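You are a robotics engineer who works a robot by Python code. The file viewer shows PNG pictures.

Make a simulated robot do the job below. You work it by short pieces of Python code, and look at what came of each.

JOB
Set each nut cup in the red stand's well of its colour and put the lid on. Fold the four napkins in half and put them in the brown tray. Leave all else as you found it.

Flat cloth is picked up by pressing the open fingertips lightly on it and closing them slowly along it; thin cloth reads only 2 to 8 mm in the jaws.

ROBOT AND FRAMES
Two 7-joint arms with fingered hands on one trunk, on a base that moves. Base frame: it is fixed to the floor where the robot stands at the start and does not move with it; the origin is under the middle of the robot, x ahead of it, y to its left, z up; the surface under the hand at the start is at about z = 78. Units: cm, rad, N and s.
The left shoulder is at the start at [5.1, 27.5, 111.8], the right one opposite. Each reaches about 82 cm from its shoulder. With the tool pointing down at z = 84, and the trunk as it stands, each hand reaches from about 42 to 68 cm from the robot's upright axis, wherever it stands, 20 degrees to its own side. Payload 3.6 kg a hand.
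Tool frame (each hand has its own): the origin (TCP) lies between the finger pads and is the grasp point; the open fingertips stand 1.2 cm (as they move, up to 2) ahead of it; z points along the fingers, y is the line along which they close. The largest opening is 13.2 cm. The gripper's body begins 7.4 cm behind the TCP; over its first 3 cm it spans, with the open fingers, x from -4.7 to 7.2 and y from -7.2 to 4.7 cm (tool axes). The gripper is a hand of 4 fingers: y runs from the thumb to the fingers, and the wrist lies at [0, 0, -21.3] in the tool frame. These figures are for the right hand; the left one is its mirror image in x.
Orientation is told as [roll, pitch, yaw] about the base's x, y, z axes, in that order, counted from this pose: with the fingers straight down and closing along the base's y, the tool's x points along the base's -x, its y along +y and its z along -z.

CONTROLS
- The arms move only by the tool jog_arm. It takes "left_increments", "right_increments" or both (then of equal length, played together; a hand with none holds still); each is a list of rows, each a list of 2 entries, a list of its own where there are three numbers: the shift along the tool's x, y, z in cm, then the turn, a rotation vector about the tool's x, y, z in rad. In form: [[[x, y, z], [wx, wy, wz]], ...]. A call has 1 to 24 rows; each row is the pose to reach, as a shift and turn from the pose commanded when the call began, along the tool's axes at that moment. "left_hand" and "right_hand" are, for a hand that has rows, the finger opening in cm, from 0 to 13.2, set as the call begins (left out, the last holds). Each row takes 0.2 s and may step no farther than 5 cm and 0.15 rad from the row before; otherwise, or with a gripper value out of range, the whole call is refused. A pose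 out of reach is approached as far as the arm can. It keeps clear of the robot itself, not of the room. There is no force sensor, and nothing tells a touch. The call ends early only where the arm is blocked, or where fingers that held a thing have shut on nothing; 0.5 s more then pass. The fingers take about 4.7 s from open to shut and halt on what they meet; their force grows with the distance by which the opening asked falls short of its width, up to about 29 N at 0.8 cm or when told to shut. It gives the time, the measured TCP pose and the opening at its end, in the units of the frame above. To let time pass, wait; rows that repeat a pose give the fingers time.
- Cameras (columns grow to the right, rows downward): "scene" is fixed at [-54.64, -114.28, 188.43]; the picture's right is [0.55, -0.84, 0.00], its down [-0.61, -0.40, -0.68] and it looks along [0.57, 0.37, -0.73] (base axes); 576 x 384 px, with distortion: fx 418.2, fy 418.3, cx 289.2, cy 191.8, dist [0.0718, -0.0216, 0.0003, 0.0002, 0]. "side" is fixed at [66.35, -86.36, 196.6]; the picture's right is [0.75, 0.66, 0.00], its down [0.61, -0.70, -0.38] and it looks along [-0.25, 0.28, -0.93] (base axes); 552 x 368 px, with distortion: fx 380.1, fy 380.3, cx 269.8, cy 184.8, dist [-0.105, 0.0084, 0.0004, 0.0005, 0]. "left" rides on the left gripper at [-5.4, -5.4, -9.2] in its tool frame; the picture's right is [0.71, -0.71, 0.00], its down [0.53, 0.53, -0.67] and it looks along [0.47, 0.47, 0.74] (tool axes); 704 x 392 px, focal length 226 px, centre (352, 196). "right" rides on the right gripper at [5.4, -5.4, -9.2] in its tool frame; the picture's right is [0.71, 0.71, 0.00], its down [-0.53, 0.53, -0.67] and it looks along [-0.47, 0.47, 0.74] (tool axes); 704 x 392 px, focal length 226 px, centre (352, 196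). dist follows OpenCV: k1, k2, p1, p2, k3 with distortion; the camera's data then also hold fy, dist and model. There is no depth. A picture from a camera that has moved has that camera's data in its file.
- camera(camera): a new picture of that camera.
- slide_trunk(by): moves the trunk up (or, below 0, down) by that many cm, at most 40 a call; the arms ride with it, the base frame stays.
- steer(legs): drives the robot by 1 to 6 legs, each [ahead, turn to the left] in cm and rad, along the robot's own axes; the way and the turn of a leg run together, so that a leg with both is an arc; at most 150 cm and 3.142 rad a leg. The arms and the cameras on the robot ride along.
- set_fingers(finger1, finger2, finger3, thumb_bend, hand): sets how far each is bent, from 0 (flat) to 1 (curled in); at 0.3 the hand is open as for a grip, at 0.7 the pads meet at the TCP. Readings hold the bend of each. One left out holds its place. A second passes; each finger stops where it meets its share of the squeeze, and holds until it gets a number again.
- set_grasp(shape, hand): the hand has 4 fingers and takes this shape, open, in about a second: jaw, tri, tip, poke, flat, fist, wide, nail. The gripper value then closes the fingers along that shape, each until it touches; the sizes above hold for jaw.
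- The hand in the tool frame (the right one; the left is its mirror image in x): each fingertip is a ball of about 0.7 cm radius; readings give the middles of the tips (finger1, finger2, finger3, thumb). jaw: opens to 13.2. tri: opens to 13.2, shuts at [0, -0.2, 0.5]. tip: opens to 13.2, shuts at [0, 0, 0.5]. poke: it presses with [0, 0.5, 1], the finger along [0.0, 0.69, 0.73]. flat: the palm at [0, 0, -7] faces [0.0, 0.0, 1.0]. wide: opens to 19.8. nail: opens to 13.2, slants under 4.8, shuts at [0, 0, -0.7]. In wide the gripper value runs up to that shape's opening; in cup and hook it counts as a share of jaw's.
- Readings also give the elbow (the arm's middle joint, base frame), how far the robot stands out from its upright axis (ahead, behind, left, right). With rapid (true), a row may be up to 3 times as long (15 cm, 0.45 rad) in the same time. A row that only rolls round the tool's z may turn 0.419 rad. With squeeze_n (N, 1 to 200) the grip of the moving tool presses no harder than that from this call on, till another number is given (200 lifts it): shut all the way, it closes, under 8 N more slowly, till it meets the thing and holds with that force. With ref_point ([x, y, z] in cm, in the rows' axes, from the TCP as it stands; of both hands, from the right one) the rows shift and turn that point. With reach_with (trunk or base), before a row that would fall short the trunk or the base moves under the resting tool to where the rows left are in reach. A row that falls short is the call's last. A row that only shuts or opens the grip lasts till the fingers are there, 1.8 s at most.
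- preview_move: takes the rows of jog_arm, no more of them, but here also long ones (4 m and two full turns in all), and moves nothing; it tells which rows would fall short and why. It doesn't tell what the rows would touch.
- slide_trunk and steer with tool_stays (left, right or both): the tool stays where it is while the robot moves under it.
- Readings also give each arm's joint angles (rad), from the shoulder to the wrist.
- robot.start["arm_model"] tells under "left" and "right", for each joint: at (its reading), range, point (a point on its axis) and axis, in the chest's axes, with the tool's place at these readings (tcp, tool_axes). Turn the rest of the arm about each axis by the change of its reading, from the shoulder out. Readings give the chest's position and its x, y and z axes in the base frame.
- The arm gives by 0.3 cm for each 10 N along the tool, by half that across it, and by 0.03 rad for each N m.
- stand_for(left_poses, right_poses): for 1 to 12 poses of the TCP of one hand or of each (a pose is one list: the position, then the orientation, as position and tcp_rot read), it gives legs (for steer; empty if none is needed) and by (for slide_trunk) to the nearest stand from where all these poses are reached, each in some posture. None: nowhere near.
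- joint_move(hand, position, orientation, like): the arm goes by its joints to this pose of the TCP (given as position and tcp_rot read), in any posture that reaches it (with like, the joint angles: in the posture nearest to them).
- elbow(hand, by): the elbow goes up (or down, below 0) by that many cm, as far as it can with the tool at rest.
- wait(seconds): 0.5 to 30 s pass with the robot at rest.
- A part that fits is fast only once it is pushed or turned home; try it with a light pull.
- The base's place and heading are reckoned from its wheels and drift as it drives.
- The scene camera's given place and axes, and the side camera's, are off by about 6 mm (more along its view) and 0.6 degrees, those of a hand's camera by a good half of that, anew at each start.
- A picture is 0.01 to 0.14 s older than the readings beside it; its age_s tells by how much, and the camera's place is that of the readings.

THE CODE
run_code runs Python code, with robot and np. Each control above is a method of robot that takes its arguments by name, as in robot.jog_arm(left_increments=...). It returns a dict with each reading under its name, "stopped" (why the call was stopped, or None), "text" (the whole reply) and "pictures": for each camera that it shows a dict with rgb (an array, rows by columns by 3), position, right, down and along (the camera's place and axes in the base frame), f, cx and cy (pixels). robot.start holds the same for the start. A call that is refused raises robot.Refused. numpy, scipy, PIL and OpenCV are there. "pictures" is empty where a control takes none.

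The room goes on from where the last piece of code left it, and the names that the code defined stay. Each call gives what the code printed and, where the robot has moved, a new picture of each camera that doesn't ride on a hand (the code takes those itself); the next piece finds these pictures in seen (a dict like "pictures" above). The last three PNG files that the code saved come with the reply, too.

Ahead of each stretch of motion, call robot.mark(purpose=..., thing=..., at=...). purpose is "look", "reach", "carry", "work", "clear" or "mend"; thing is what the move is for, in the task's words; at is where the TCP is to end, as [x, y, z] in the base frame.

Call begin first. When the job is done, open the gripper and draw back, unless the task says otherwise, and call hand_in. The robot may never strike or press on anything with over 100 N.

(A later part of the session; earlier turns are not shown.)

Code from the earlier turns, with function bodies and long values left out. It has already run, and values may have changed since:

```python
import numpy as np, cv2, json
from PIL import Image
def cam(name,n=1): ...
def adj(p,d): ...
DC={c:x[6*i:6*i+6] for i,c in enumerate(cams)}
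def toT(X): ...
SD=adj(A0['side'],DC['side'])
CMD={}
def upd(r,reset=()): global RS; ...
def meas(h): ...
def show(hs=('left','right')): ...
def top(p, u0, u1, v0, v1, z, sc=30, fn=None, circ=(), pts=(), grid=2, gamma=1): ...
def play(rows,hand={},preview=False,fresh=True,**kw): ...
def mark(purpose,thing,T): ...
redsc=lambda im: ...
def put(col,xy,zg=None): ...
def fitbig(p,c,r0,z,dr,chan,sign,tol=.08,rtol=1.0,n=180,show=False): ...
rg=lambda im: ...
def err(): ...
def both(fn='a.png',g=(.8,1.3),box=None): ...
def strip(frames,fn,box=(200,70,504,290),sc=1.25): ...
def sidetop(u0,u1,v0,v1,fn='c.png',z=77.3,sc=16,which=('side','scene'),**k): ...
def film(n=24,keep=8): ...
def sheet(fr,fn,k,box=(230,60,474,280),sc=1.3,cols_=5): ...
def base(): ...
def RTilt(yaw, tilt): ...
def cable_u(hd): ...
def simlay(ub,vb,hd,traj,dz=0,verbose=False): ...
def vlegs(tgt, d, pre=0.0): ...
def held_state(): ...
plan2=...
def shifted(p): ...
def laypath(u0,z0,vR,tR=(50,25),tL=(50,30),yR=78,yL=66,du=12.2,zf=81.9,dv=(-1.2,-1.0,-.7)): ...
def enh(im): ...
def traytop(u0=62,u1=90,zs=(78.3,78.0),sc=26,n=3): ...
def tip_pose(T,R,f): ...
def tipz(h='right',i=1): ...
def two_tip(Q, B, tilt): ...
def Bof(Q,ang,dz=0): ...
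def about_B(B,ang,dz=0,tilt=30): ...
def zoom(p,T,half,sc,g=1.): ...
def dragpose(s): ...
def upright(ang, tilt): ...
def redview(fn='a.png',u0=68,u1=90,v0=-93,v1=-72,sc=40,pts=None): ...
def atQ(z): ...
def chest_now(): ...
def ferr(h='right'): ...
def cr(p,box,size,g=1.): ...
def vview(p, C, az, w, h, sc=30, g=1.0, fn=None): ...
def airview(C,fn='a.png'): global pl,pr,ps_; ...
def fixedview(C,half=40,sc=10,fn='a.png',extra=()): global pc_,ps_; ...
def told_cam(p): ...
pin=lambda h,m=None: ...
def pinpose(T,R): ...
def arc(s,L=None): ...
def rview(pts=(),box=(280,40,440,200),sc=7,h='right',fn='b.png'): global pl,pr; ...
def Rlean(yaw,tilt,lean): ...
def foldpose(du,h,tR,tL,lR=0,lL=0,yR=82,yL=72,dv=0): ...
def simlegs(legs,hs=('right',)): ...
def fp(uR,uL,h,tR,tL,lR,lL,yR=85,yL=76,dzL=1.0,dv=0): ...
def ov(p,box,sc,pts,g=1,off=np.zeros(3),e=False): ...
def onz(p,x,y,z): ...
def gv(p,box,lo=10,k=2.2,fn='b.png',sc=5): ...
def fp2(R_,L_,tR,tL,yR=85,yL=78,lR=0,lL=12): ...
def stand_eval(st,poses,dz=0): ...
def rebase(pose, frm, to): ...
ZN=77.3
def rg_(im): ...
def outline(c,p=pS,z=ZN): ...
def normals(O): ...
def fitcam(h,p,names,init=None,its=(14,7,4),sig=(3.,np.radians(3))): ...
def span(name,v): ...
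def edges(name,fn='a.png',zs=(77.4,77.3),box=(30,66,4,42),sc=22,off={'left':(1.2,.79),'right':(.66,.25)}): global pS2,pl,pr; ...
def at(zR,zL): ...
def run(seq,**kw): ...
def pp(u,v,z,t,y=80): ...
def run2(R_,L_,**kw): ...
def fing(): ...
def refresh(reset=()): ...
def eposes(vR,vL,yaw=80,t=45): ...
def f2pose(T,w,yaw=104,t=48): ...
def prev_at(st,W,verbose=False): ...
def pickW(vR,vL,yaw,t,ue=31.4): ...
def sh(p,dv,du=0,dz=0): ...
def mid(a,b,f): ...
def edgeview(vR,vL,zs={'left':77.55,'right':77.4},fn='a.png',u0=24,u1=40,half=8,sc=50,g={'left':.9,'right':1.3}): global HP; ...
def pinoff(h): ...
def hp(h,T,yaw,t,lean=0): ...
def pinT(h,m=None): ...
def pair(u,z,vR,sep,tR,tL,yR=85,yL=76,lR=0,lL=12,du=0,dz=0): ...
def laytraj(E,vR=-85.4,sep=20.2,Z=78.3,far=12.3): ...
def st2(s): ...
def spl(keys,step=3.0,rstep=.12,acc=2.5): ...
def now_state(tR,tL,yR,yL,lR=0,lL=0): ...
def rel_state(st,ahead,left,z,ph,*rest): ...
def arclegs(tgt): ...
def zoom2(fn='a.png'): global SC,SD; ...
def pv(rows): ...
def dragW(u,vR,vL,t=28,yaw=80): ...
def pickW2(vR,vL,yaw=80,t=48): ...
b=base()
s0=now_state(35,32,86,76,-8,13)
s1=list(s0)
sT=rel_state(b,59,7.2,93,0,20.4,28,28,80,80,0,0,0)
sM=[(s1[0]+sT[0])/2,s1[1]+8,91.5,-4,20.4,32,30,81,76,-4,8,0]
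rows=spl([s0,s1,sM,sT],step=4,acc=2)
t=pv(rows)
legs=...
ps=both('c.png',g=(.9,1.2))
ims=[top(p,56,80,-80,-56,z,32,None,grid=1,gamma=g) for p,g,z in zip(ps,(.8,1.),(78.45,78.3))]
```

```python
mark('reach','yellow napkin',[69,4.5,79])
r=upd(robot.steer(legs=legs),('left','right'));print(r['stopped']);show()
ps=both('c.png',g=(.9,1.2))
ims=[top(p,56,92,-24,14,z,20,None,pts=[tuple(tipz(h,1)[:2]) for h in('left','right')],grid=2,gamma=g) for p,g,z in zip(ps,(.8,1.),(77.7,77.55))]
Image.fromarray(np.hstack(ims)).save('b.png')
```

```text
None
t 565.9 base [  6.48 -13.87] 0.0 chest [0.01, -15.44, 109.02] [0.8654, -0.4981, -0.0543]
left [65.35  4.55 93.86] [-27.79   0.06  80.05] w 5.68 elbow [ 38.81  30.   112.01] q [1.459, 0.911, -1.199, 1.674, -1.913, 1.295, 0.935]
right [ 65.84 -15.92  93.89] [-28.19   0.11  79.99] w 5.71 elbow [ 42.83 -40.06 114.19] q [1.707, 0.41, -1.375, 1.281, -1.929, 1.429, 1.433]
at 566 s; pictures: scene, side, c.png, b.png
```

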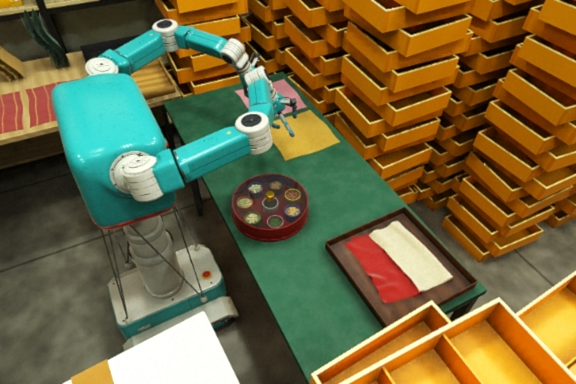

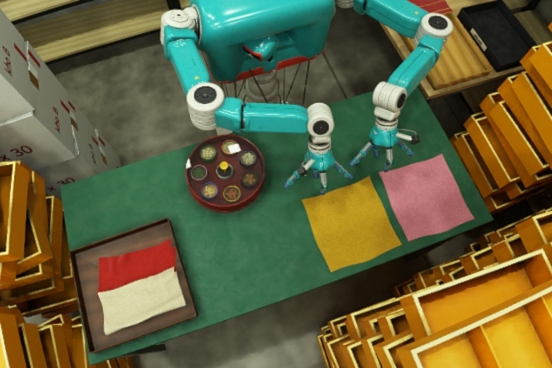

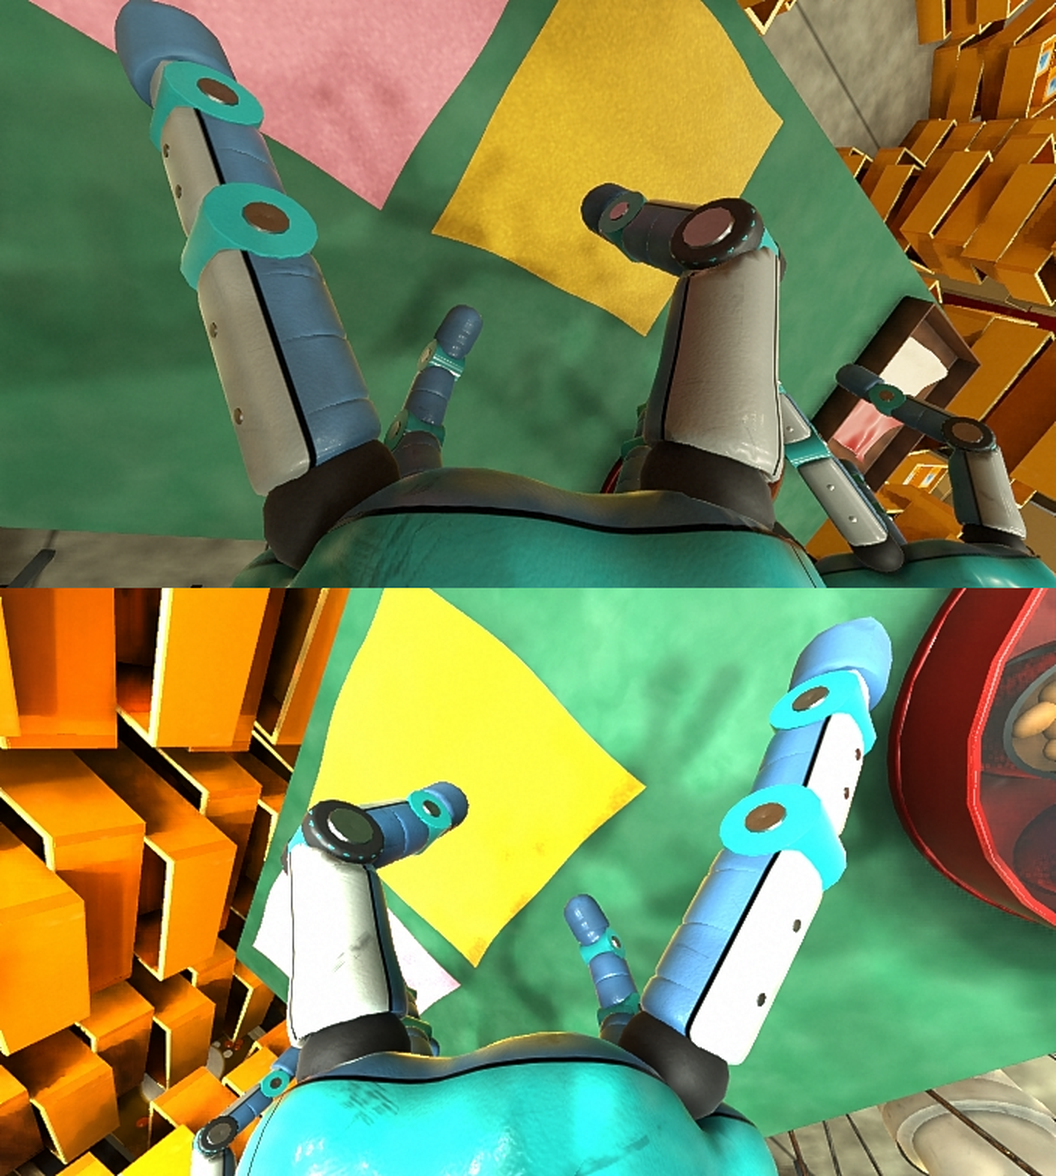

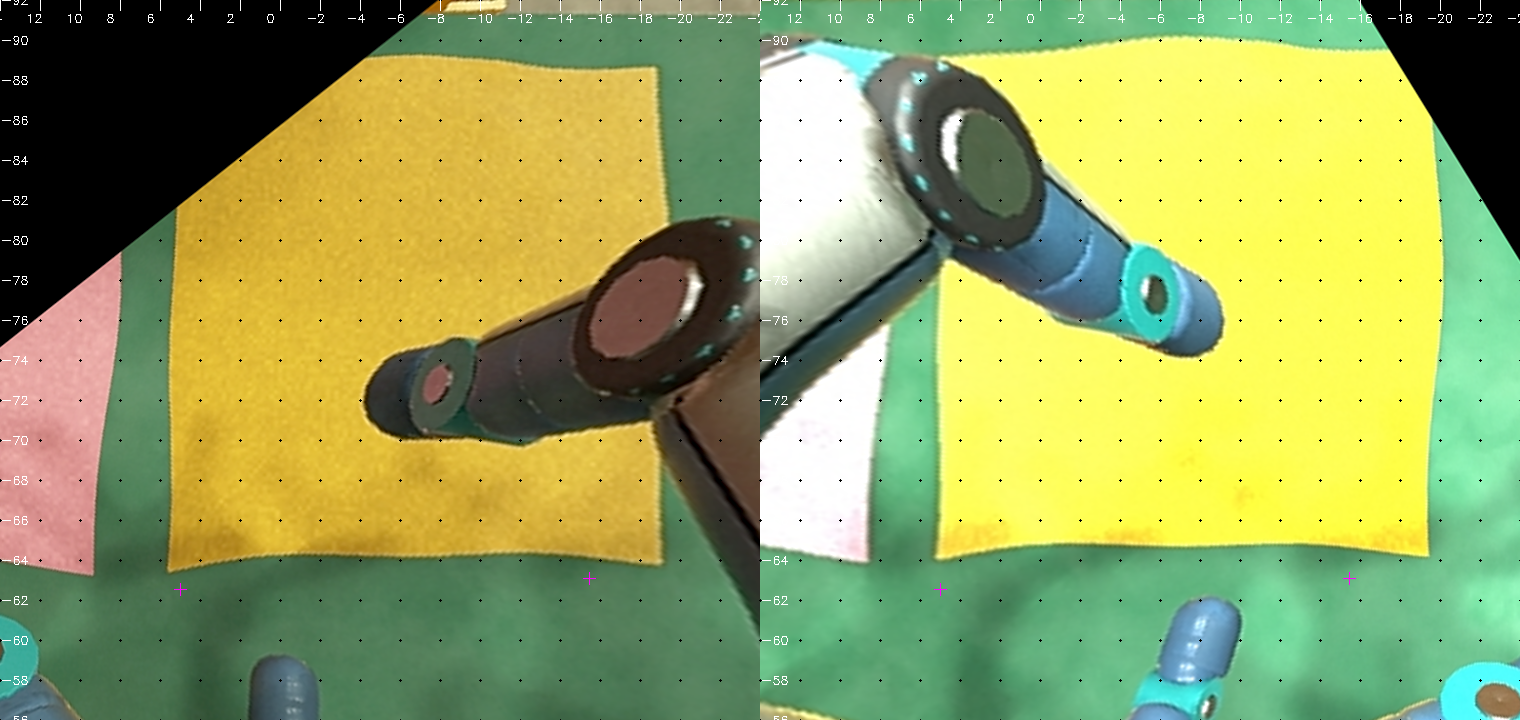

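```python
DT={'right':[69.8,-14.5],'left':[69.3,3.1]};ZC={'right':78.3,'left':78.45}
W={h:[f2pose([DT[h][0]-.4,DT[h][1],ZC[h]+3],5.6,77,28),f2pose([*DT[h],ZC[h]-.3],5.6,77,28)] for h in DT}
rows=plan2(W,step=3,rad=2.5,acc=2.5);t=pv(rows);print(len(rows['left']),t)
fing()
if 'every row' in t:
    r=play(rows);print(r['stopped']);ferr('left');ferr('right');fing();ps=both('c.png',g=(.9,1.2))
```

```text
8 every row is in reach
L [3.48, 0.54] [-3.48, 0.52] R [3.44, 0.52] [-3.42, 0.44] roll [-27.79, -28.19]
None
tips [[73.77, 11.81, 81.03], [69.26, 3.07, 78.36], [69.57, -6.46, 80.97], [75.22, 1.69, 81.55]] err [-0.09 -0.02  0.13] [ 0.19  0.07 -0.12]
tips [[69.72, -24.37, 81.36], [69.61, -14.45, 78.54], [74.02, -5.98, 81.05], [75.48, -15.79, 81.66]] err [-0.25  0.07  0.38] [-0.27 -0.14 -0.27]
L [3.41, 0.44] [-3.48, 0.52] R [3.36, 0.4] [-3.42, 0.44] roll [-28.19, -27.73]
at 568 s; pictures: scene, side, c.png
```

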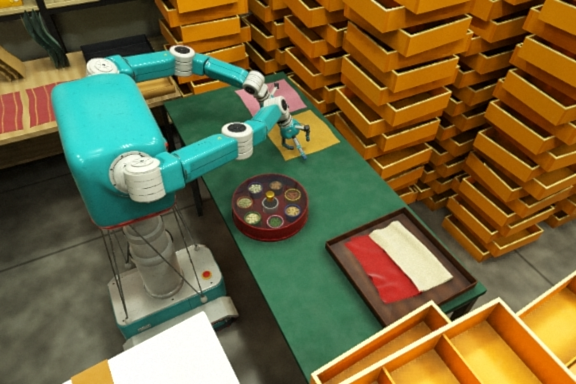

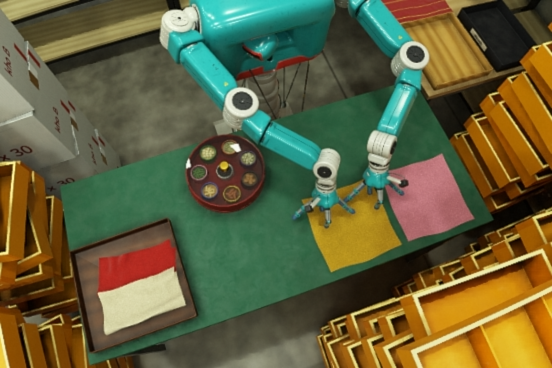

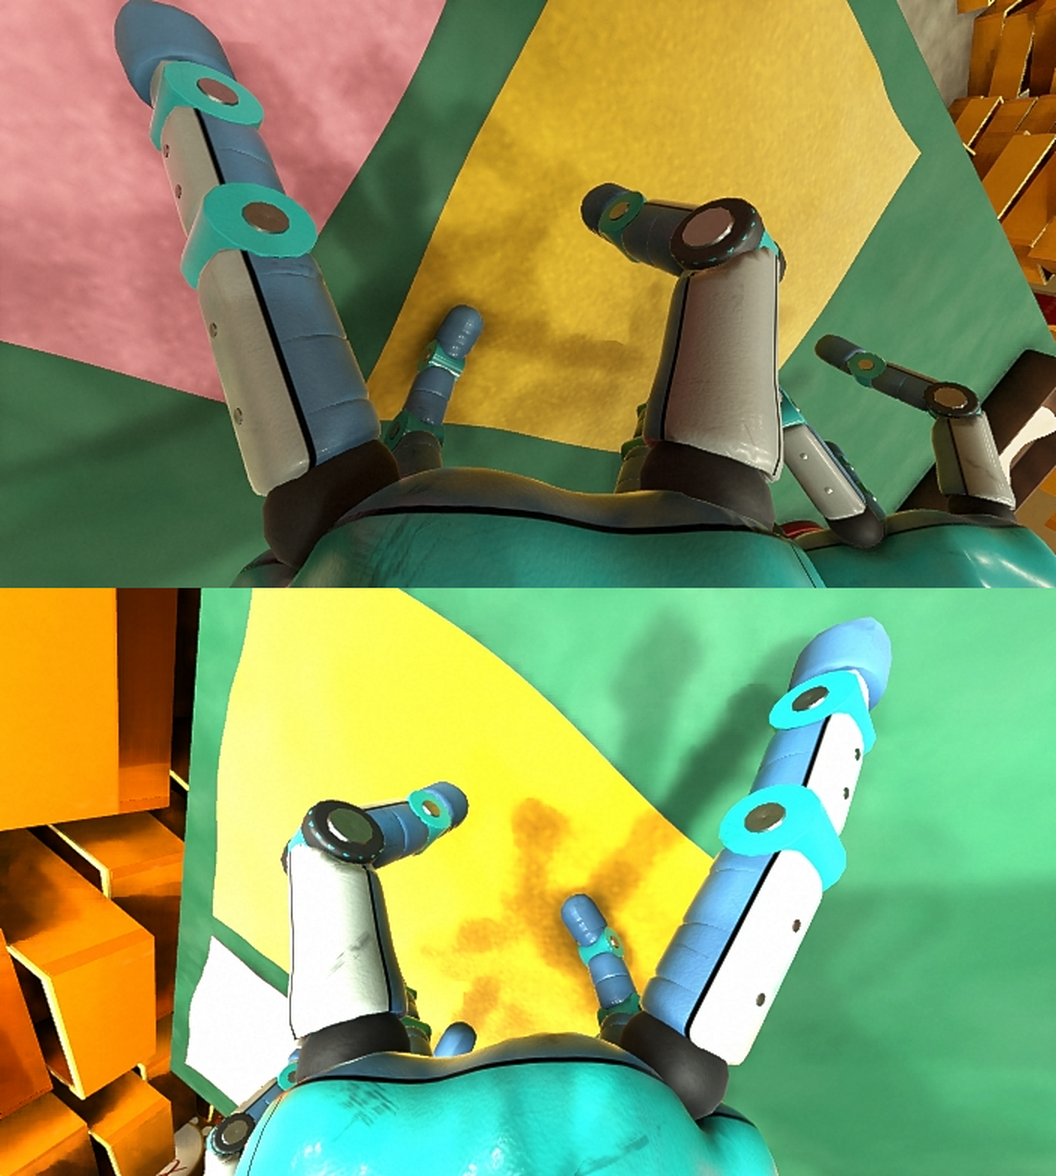

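```python
mark('work','yellow napkin: slide it to the table edge',[38,3,80.5])
r=play({'right':[sh(CMD['right'],0,-.5,.13)],'left':[sh(CMD['left'],0,-.5,-.1)]},fresh=False);ferr('left');ferr('right')
REL={h:(meas(h)[0]-CMD[h][0]) for h in CMD};b0=base();C0=dict(CMD)
r=upd(robot.steer(legs=[[-32.5,0.]]));print(r['stopped']);show()
for h in C0: CMD[h]=rebase(C0[h],b0,base())
ferr('left');ferr('right');fing()
ps=both('c.png',g=(.9,1.2));edgeview(-16,3,u0=26,u1=42)
```

```text
tips [[73.36, 11.81, 80.91], [69.03, 3.0, 78.29], [69.16, -6.47, 80.85], [74.8, 1.69, 81.43]] err [-0.01 -0.02  0.11] [ 0.19  0.07 -0.12]
tips [[69.42, -24.35, 81.32], [69.68, -14.44, 78.66], [73.72, -5.95, 81.07], [75.19, -15.76, 81.66]] err [-0.04  0.1   0.24] [-0.1  -0.29 -0.18]
None
t 570.8 base [-25.97 -13.41] 0.1 chest [-28.21, 0.95, 109.02] [0.8654, -0.4982, -0.0535]
left [39.01  2.56 80.44] [-28.19   0.11  77.07] w 5.68 elbow [  8.19  24.25 104.4 ] q [1.307, 0.644, -1.285, 1.239, -2.037, 1.023, 0.738]
right [ 39.69 -15.08  80.68] [-28.19  -0.17  77.19] w 5.68 elbow [  8.68 -31.82 105.59] q [1.536, 0.075, -1.456, 0.618, -1.998, 1.14, 1.21]
tips [[40.79, 11.93, 81.11], [36.24, 3.17, 78.32], [36.59, -6.34, 81.05], [42.23, 1.81, 81.63]] err [-0.11 -0.42  0.31] [ 0.19  0.09 -0.07]
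tips [[37.05, -24.38, 81.54], [36.85, -14.45, 78.62], [41.39, -5.99, 81.3], [42.83, -15.8, 81.91]] err [ 0.06 -0.46  0.47] [ 0.19 -0.21 -0.03]
L [3.5, 0.53] [-3.48, 0.52] R [3.54, 0.44] [-3.42, 0.44] roll [-28.19, -28.19]
left cam [40.77  7.45 90.85]
right cam [ 38.87 -20.77  91.51]
at 571 s; pictures: scene, side, c.png, a.png
```

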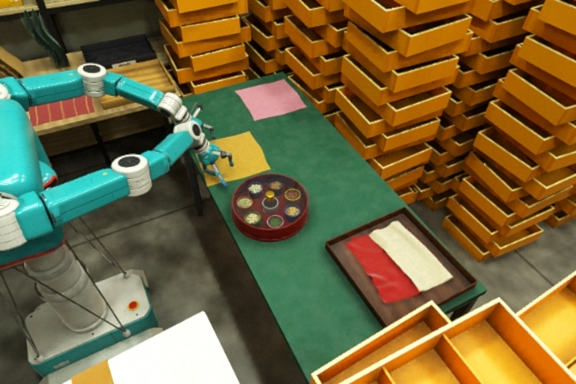

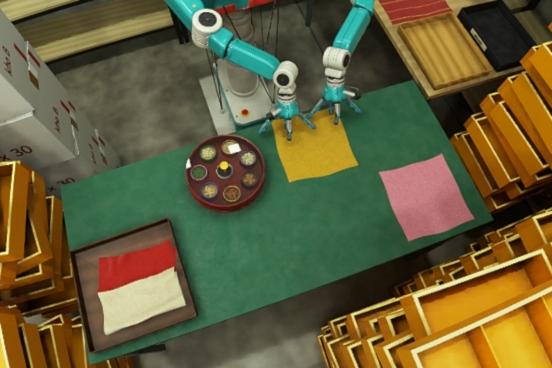

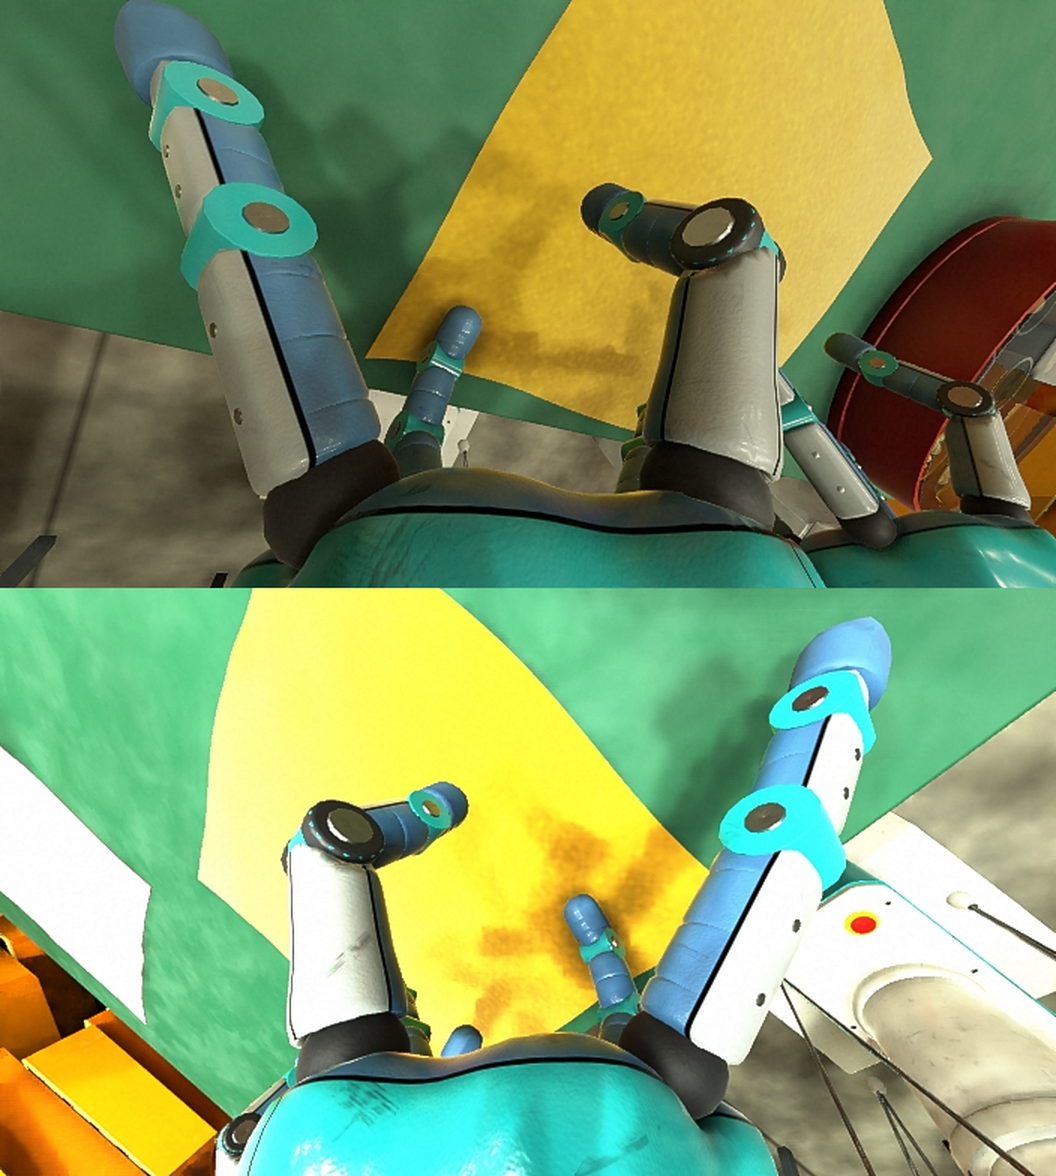

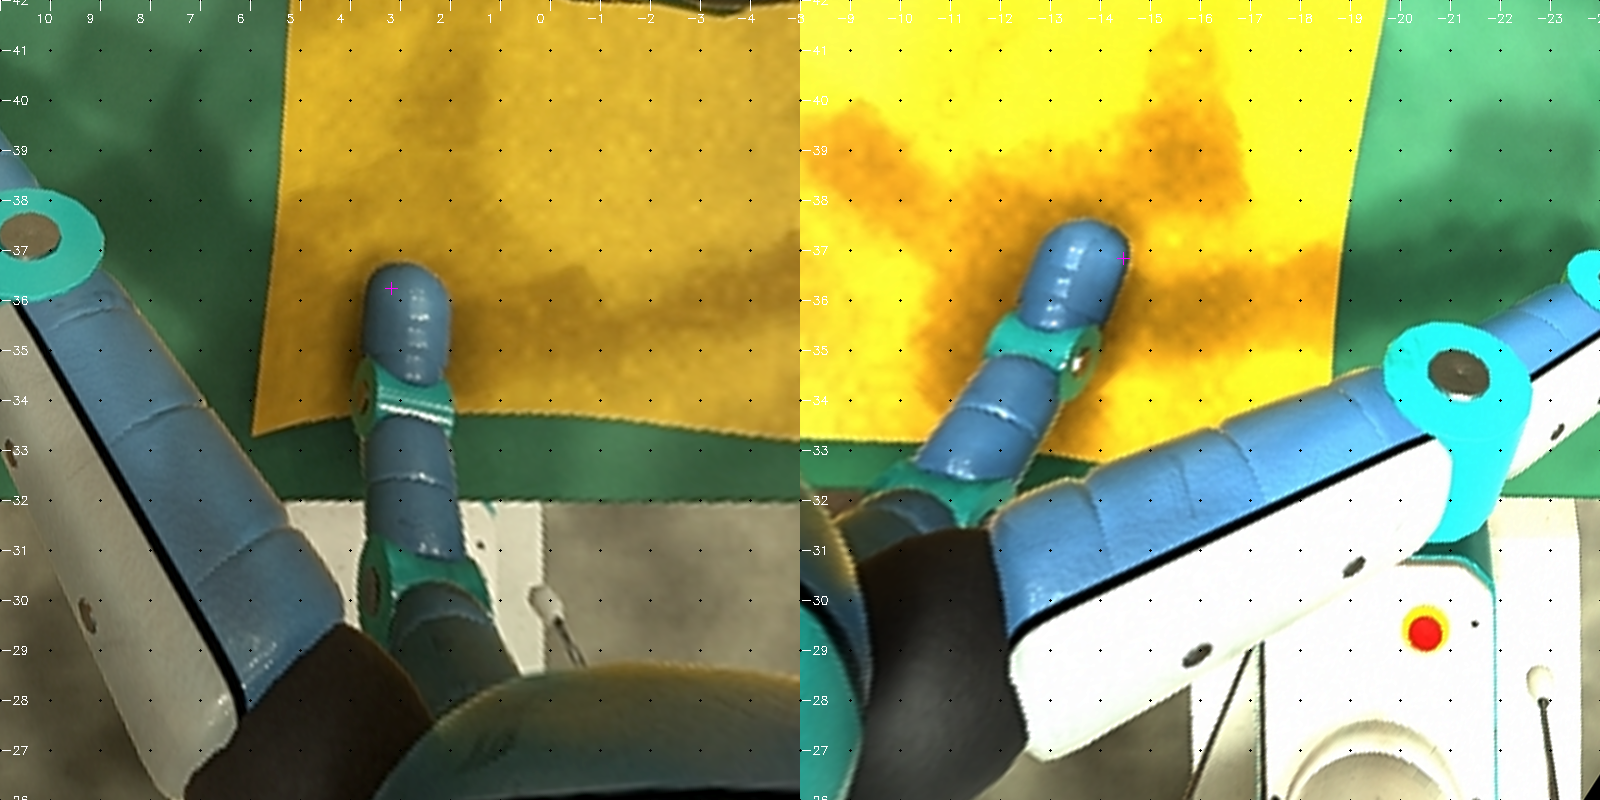

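```python
for h in('left','right'): CMD[h]=meas(h)
c=dict(CMD)
sL=[(.2,.5),(1.2,.9),(2.0,.5),(2.1,-.3),(1.6,-.35),(.5,-.35),(-.8,-.35),(-1.8,-.35),(-2.2,-.35)]
sR=[(0,0),(0,0),(0,-.1),(0,-.3),(-.4,-.35),(-1.2,-.35),(-2.1,-.35),(-2.8,-.35),(-3.1,-.35)]
rows={'left':[sh(c['left'],0,du,dz) for du,dz in sL],'right':[sh(c['right'],0,du,dz) for du,dz in sR]}
r=play(rows,fresh=False);print(r['stopped']);ferr('left');ferr('right');fing()
edgeview(-16,3,u0=26,u1=42);sd=adj(cam('side',3),DC['side']);top(sd,24,60,-24,14,ZN,22,'b.png',grid=2);
```

```text
None
tips [[38.69, 11.95, 80.87], [34.41, 3.13, 78.3], [34.49, -6.32, 80.81], [40.13, 1.84, 81.39]] err [0.1  0.02 0.11] [ 0.11 -0.   -0.  ]
tips [[34.2, -24.37, 81.43], [34.24, -14.47, 78.47], [38.61, -6.0, 81.25], [40.01, -15.83, 81.83]] err [ 0.29 -0.01  0.27] [ 0.12 -0.09  0.31]
L [3.15, 0.46] [-3.48, 0.52] R [3.39, 0.59] [-3.42, 0.44] roll [-28.3, -28.3]
left cam [38.64  7.48 90.64]
right cam [ 36.04 -20.8   91.37]
at 573 s; pictures: scene, side, a.png, b.png
```

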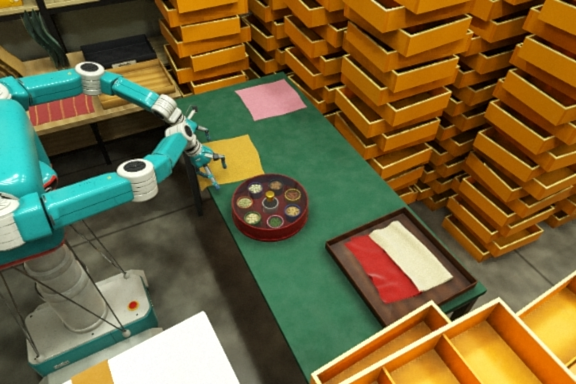

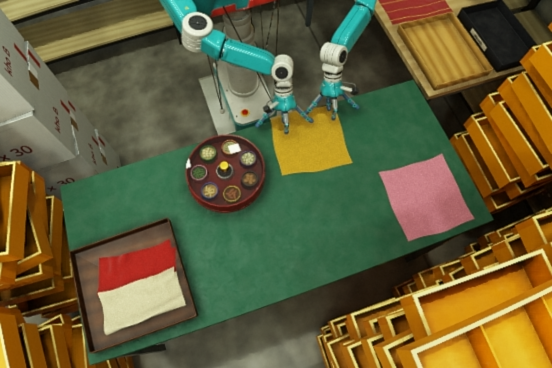

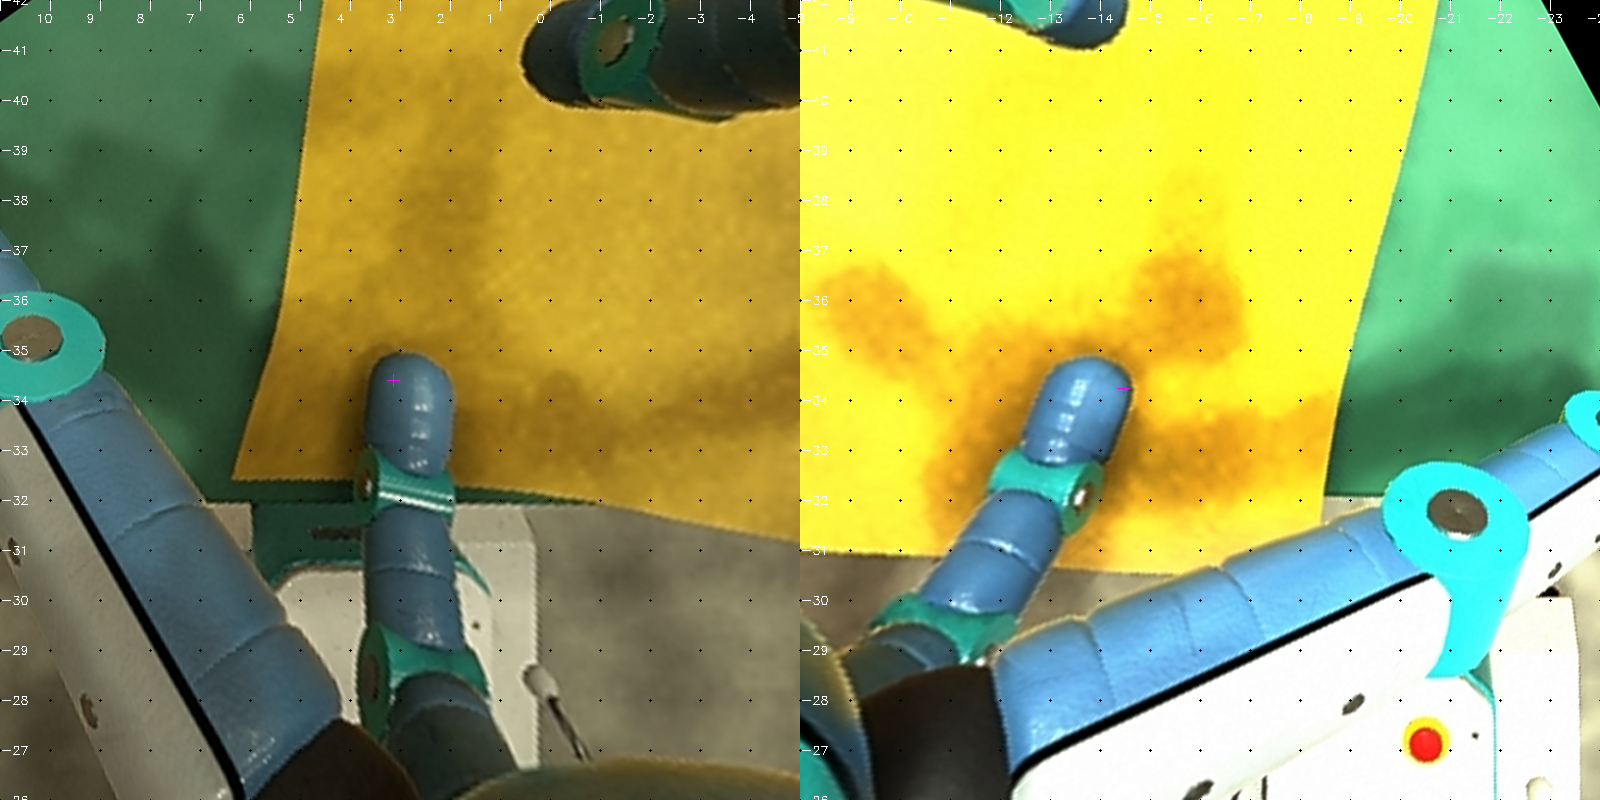

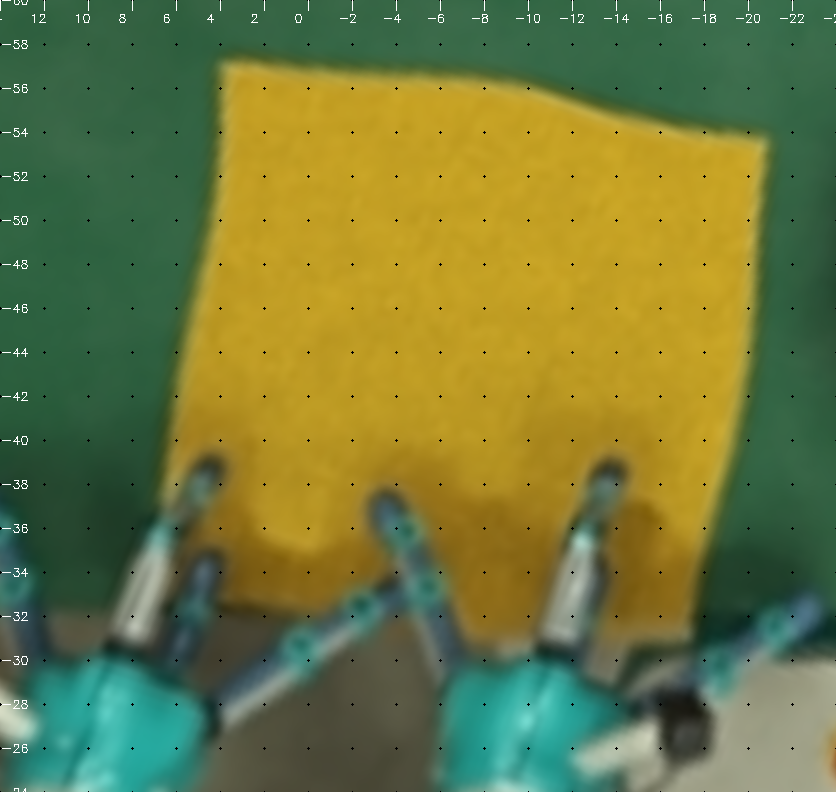

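```python
c=dict(CMD)
sL=[(0,.9),(.3,1.4),(1.6,1.5),(3.0,1.3),(3.4,.6),(3.4,-.2),(3.4,-.25),(2.9,-.25),(2.2,-.25),(1.4,-.25),(.7,-.25),(.2,-.25)]
rows={'left':[sh(c['left'],-.5*min(1,i/3),du,dz) for i,(du,dz) in enumerate(sL)]}
r=play(rows,fresh=False);print(r['stopped']);ferr('left');ferr('right');fing()
edgeview(-16,3,u0=26,u1=42);sd=adj(cam('side',3),DC['side']);top(sd,24,60,-24,14,ZN,22,'b.png',grid=2);
```

```text
None
tips [[38.97, 11.38, 80.82], [34.7, 2.58, 78.29], [34.42, -7.3, 81.14], [40.4, 1.26, 81.35]] err [ 0.17 -0.05  0.31] [0.29 0.05 0.1 ]
tips [[34.03, -24.42, 81.4], [33.92, -14.51, 78.52], [38.38, -5.54, 81.52], [39.83, -15.86, 81.79]] err [ 0.1  -0.04  0.24] [-0.17 -0.15  0.21]
L [3.12, 0.42] [-3.48, 0.52] R [3.47, 0.47] [-3.42, 0.44] roll [-28.48, -28.02]
left cam [38.89  6.93 90.58]
right cam [ 35.92 -20.85  91.34]
at 576 s; pictures: scene, side, a.png, b.png
```

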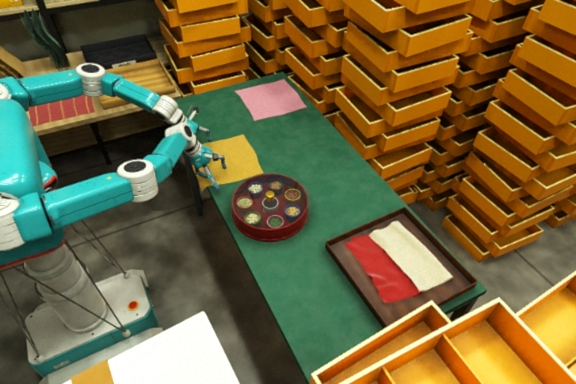

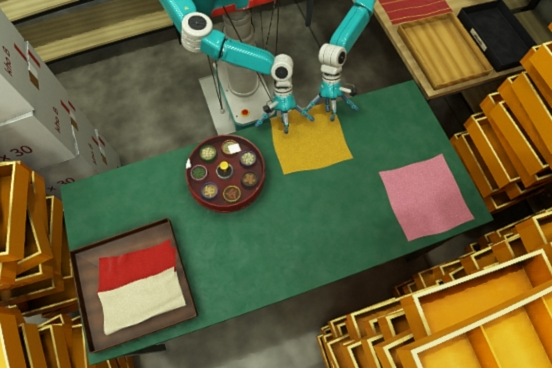

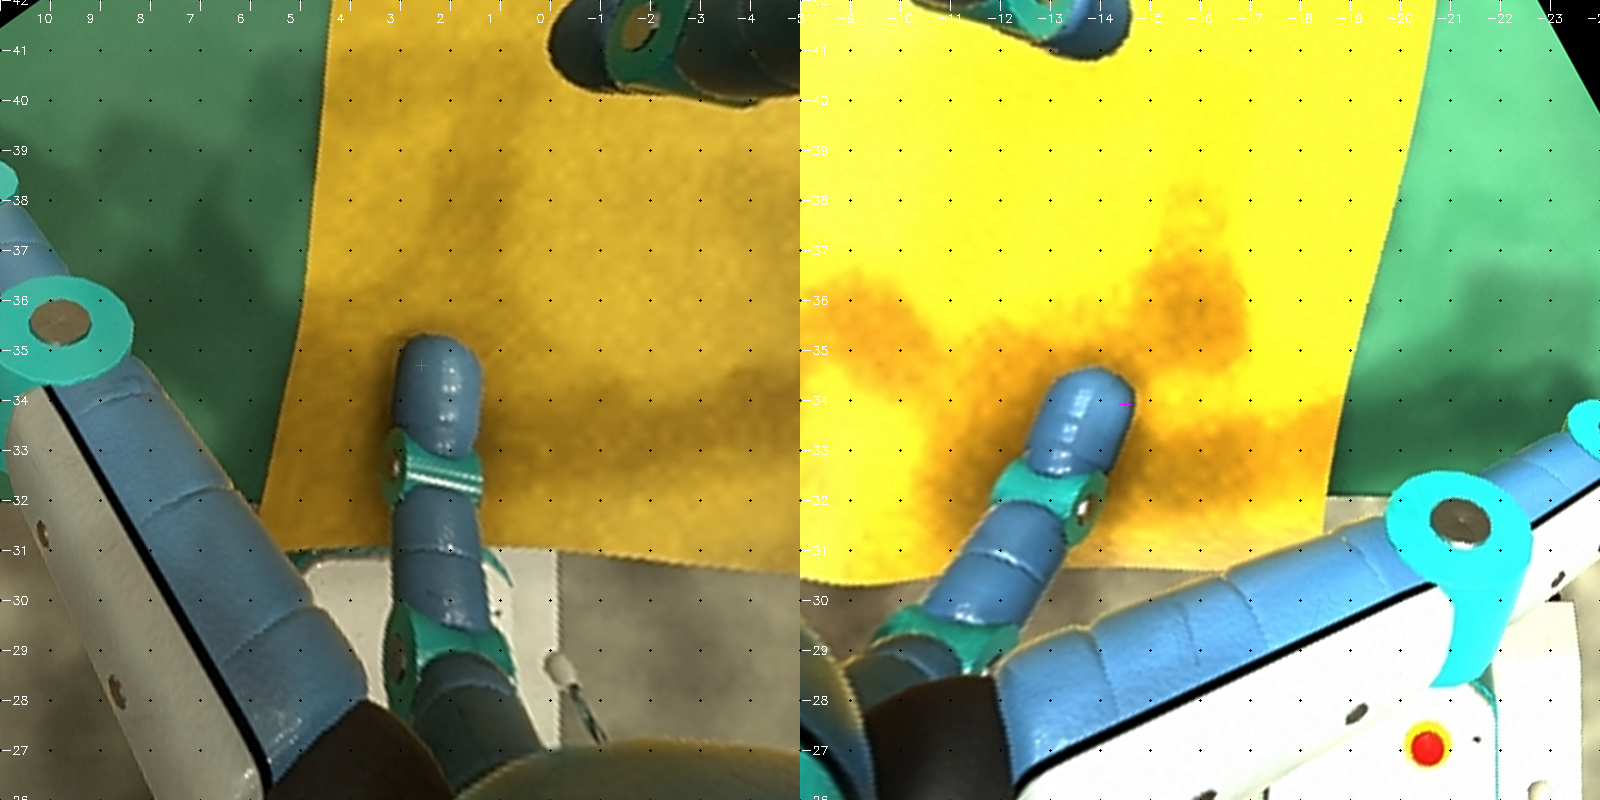

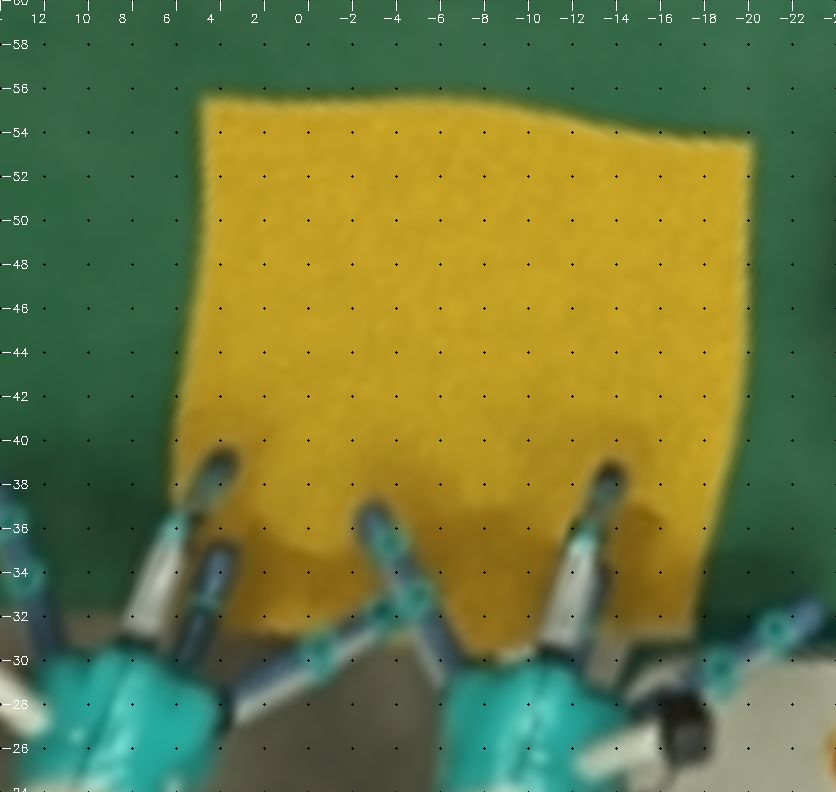

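```python
c=dict(CMD)
rows={'left':[sh(c['left'],0,du,0) for du in(-.4,-1.0,-1.5,-1.6)]}
r=play(rows,fresh=False);print(r['stopped']);ferr('left')
edgeview(-16,3,u0=26,u1=42);sd=adj(cam('side',3),DC['side']);top(sd,24,60,-24,14,ZN,22,'b.png',grid=2);
```

```text
None
tips [[37.47, 11.37, 81.0], [33.09, 2.57, 78.3], [33.03, -7.26, 81.26], [38.89, 1.25, 81.55]] err [ 0.26 -0.06  0.5 ] [0.4  0.1  0.07]
left cam [37.37  6.88 90.8 ]
right cam [ 35.92 -20.86  91.33]
at 577 s; pictures: scene, side, a.png, b.png
```

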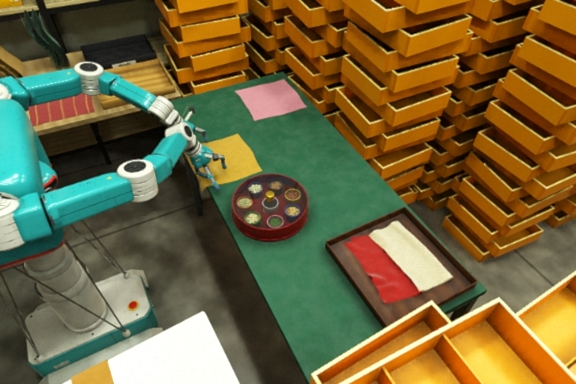

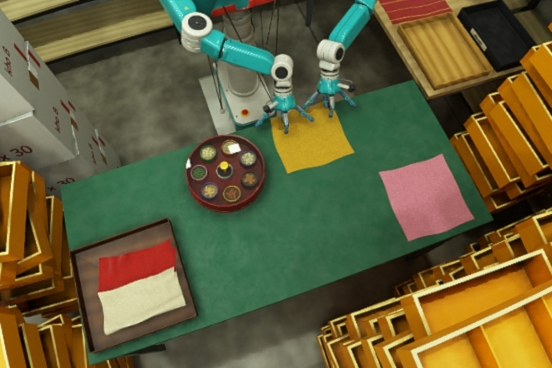

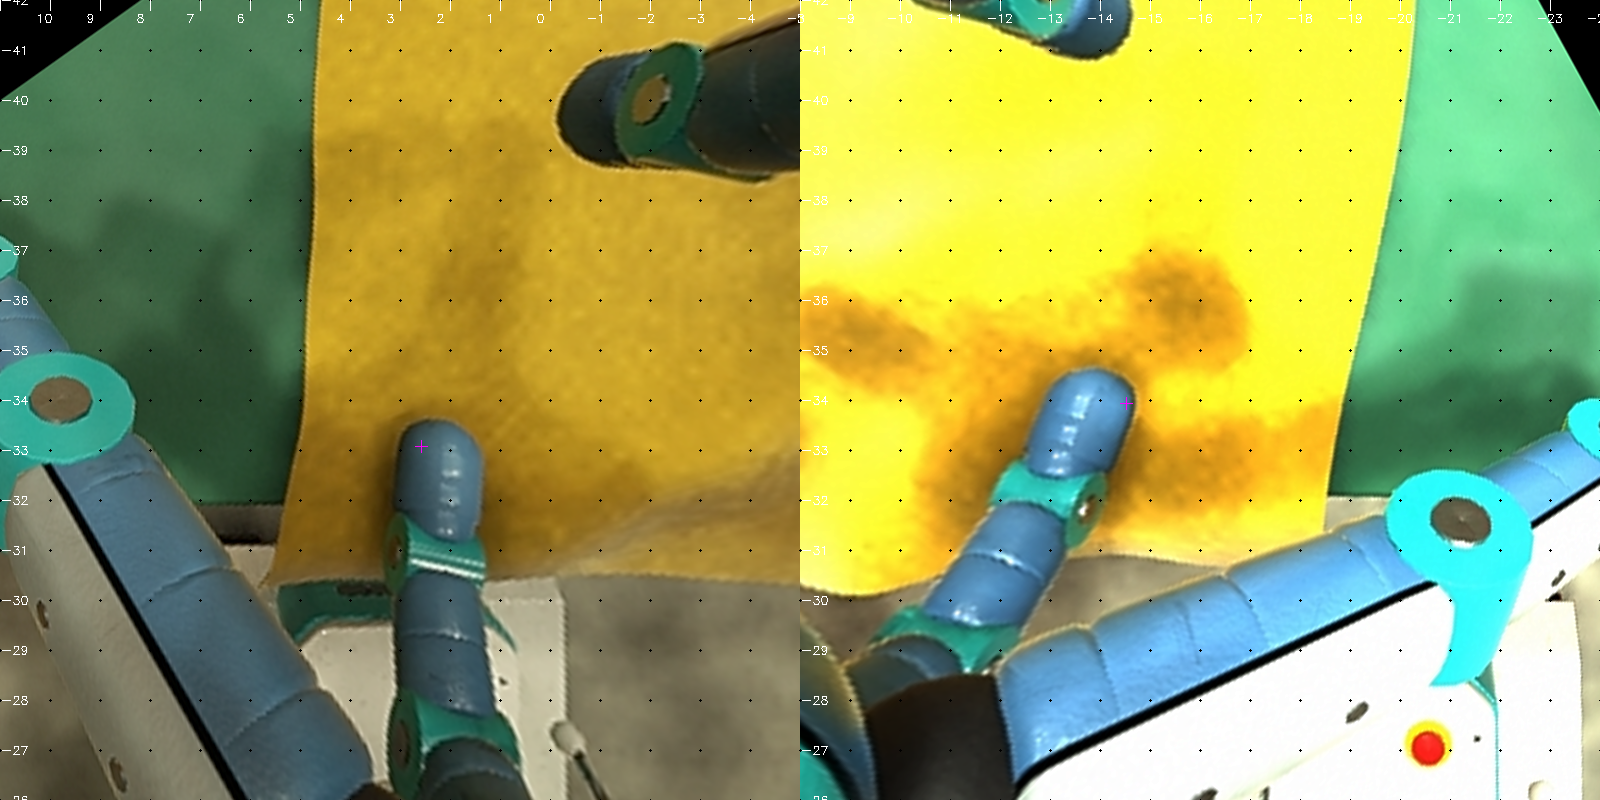

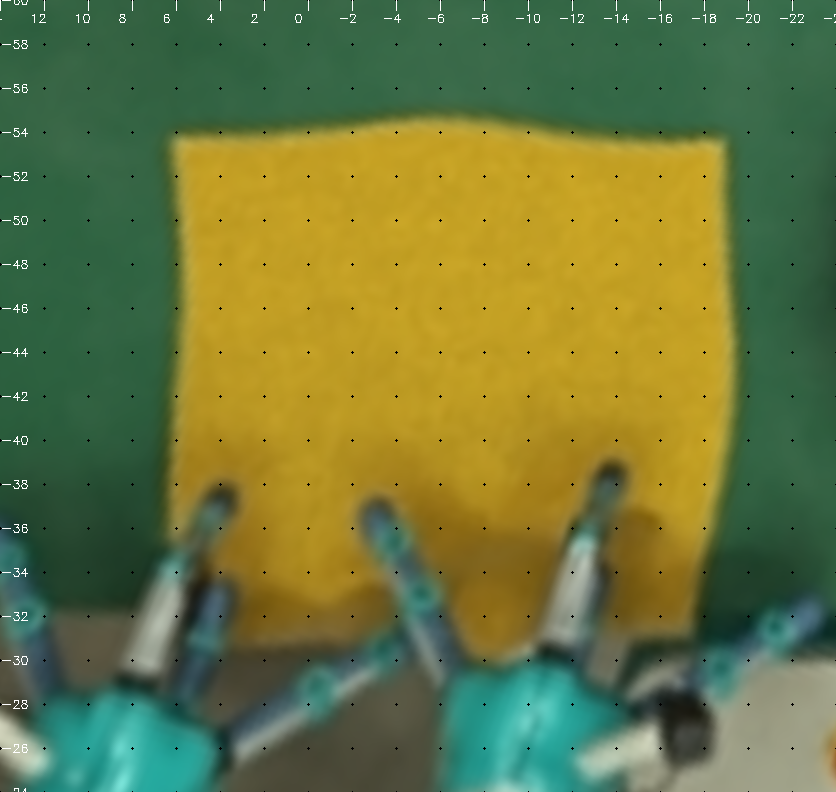

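```python
WO=7.0
f={h:toT(CMD[h][0]+CMD[h][1]@np.array([0,3.5,.5])) for h in CMD};VV={'left':3.4,'right':-16.7}
W={h:[f2pose([f[h][0],f[h][1]+(.2 if h=='left' else -.2),81],5.6,77,29),f2pose([28,VV[h],80.5],WO,79,40),f2pose([26.6,VV[h],75.0],WO,80,48)] for h in f}
rows=plan2(W,step=2.6,rad=2.5,fresh=False,acc=2);t=pv(rows);print(len(rows['left']),t)
if 'every row' in t:
    mark('reach','yellow napkin',[33,3,80.5])
    r=play(rows,hand={'left':WO,'right':WO},fresh=False);print(r['stopped']);ferr('left');ferr('right')
    edgeview(-16,3);sd=adj(cam('side',3),DC['side']);top(sd,24,60,-24,14,ZN,22,'b.png',grid=2);ps=both('c.png',g=(.9,1.2))
```

```text
7 every row is in reach
None
tips [[30.17, 12.45, 78.91], [26.61, 3.37, 74.95], [26.6, -6.37, 79.1], [32.19, 2.37, 81.17]] err [ 0.04 -0.01 -0.06] [-0.1   0.25  0.07]
tips [[26.54, -26.46, 79.09], [26.63, -16.67, 74.95], [29.98, -7.49, 79.1], [32.07, -17.65, 81.25]] err [-0.01  0.03  0.01] [ 0.01 -0.19  0.22]
left cam [27.11  8.55 88.46]
right cam [ 24.87 -22.17  88.79]
at 579 s; pictures: scene, side, a.png, b.png, c.png
```

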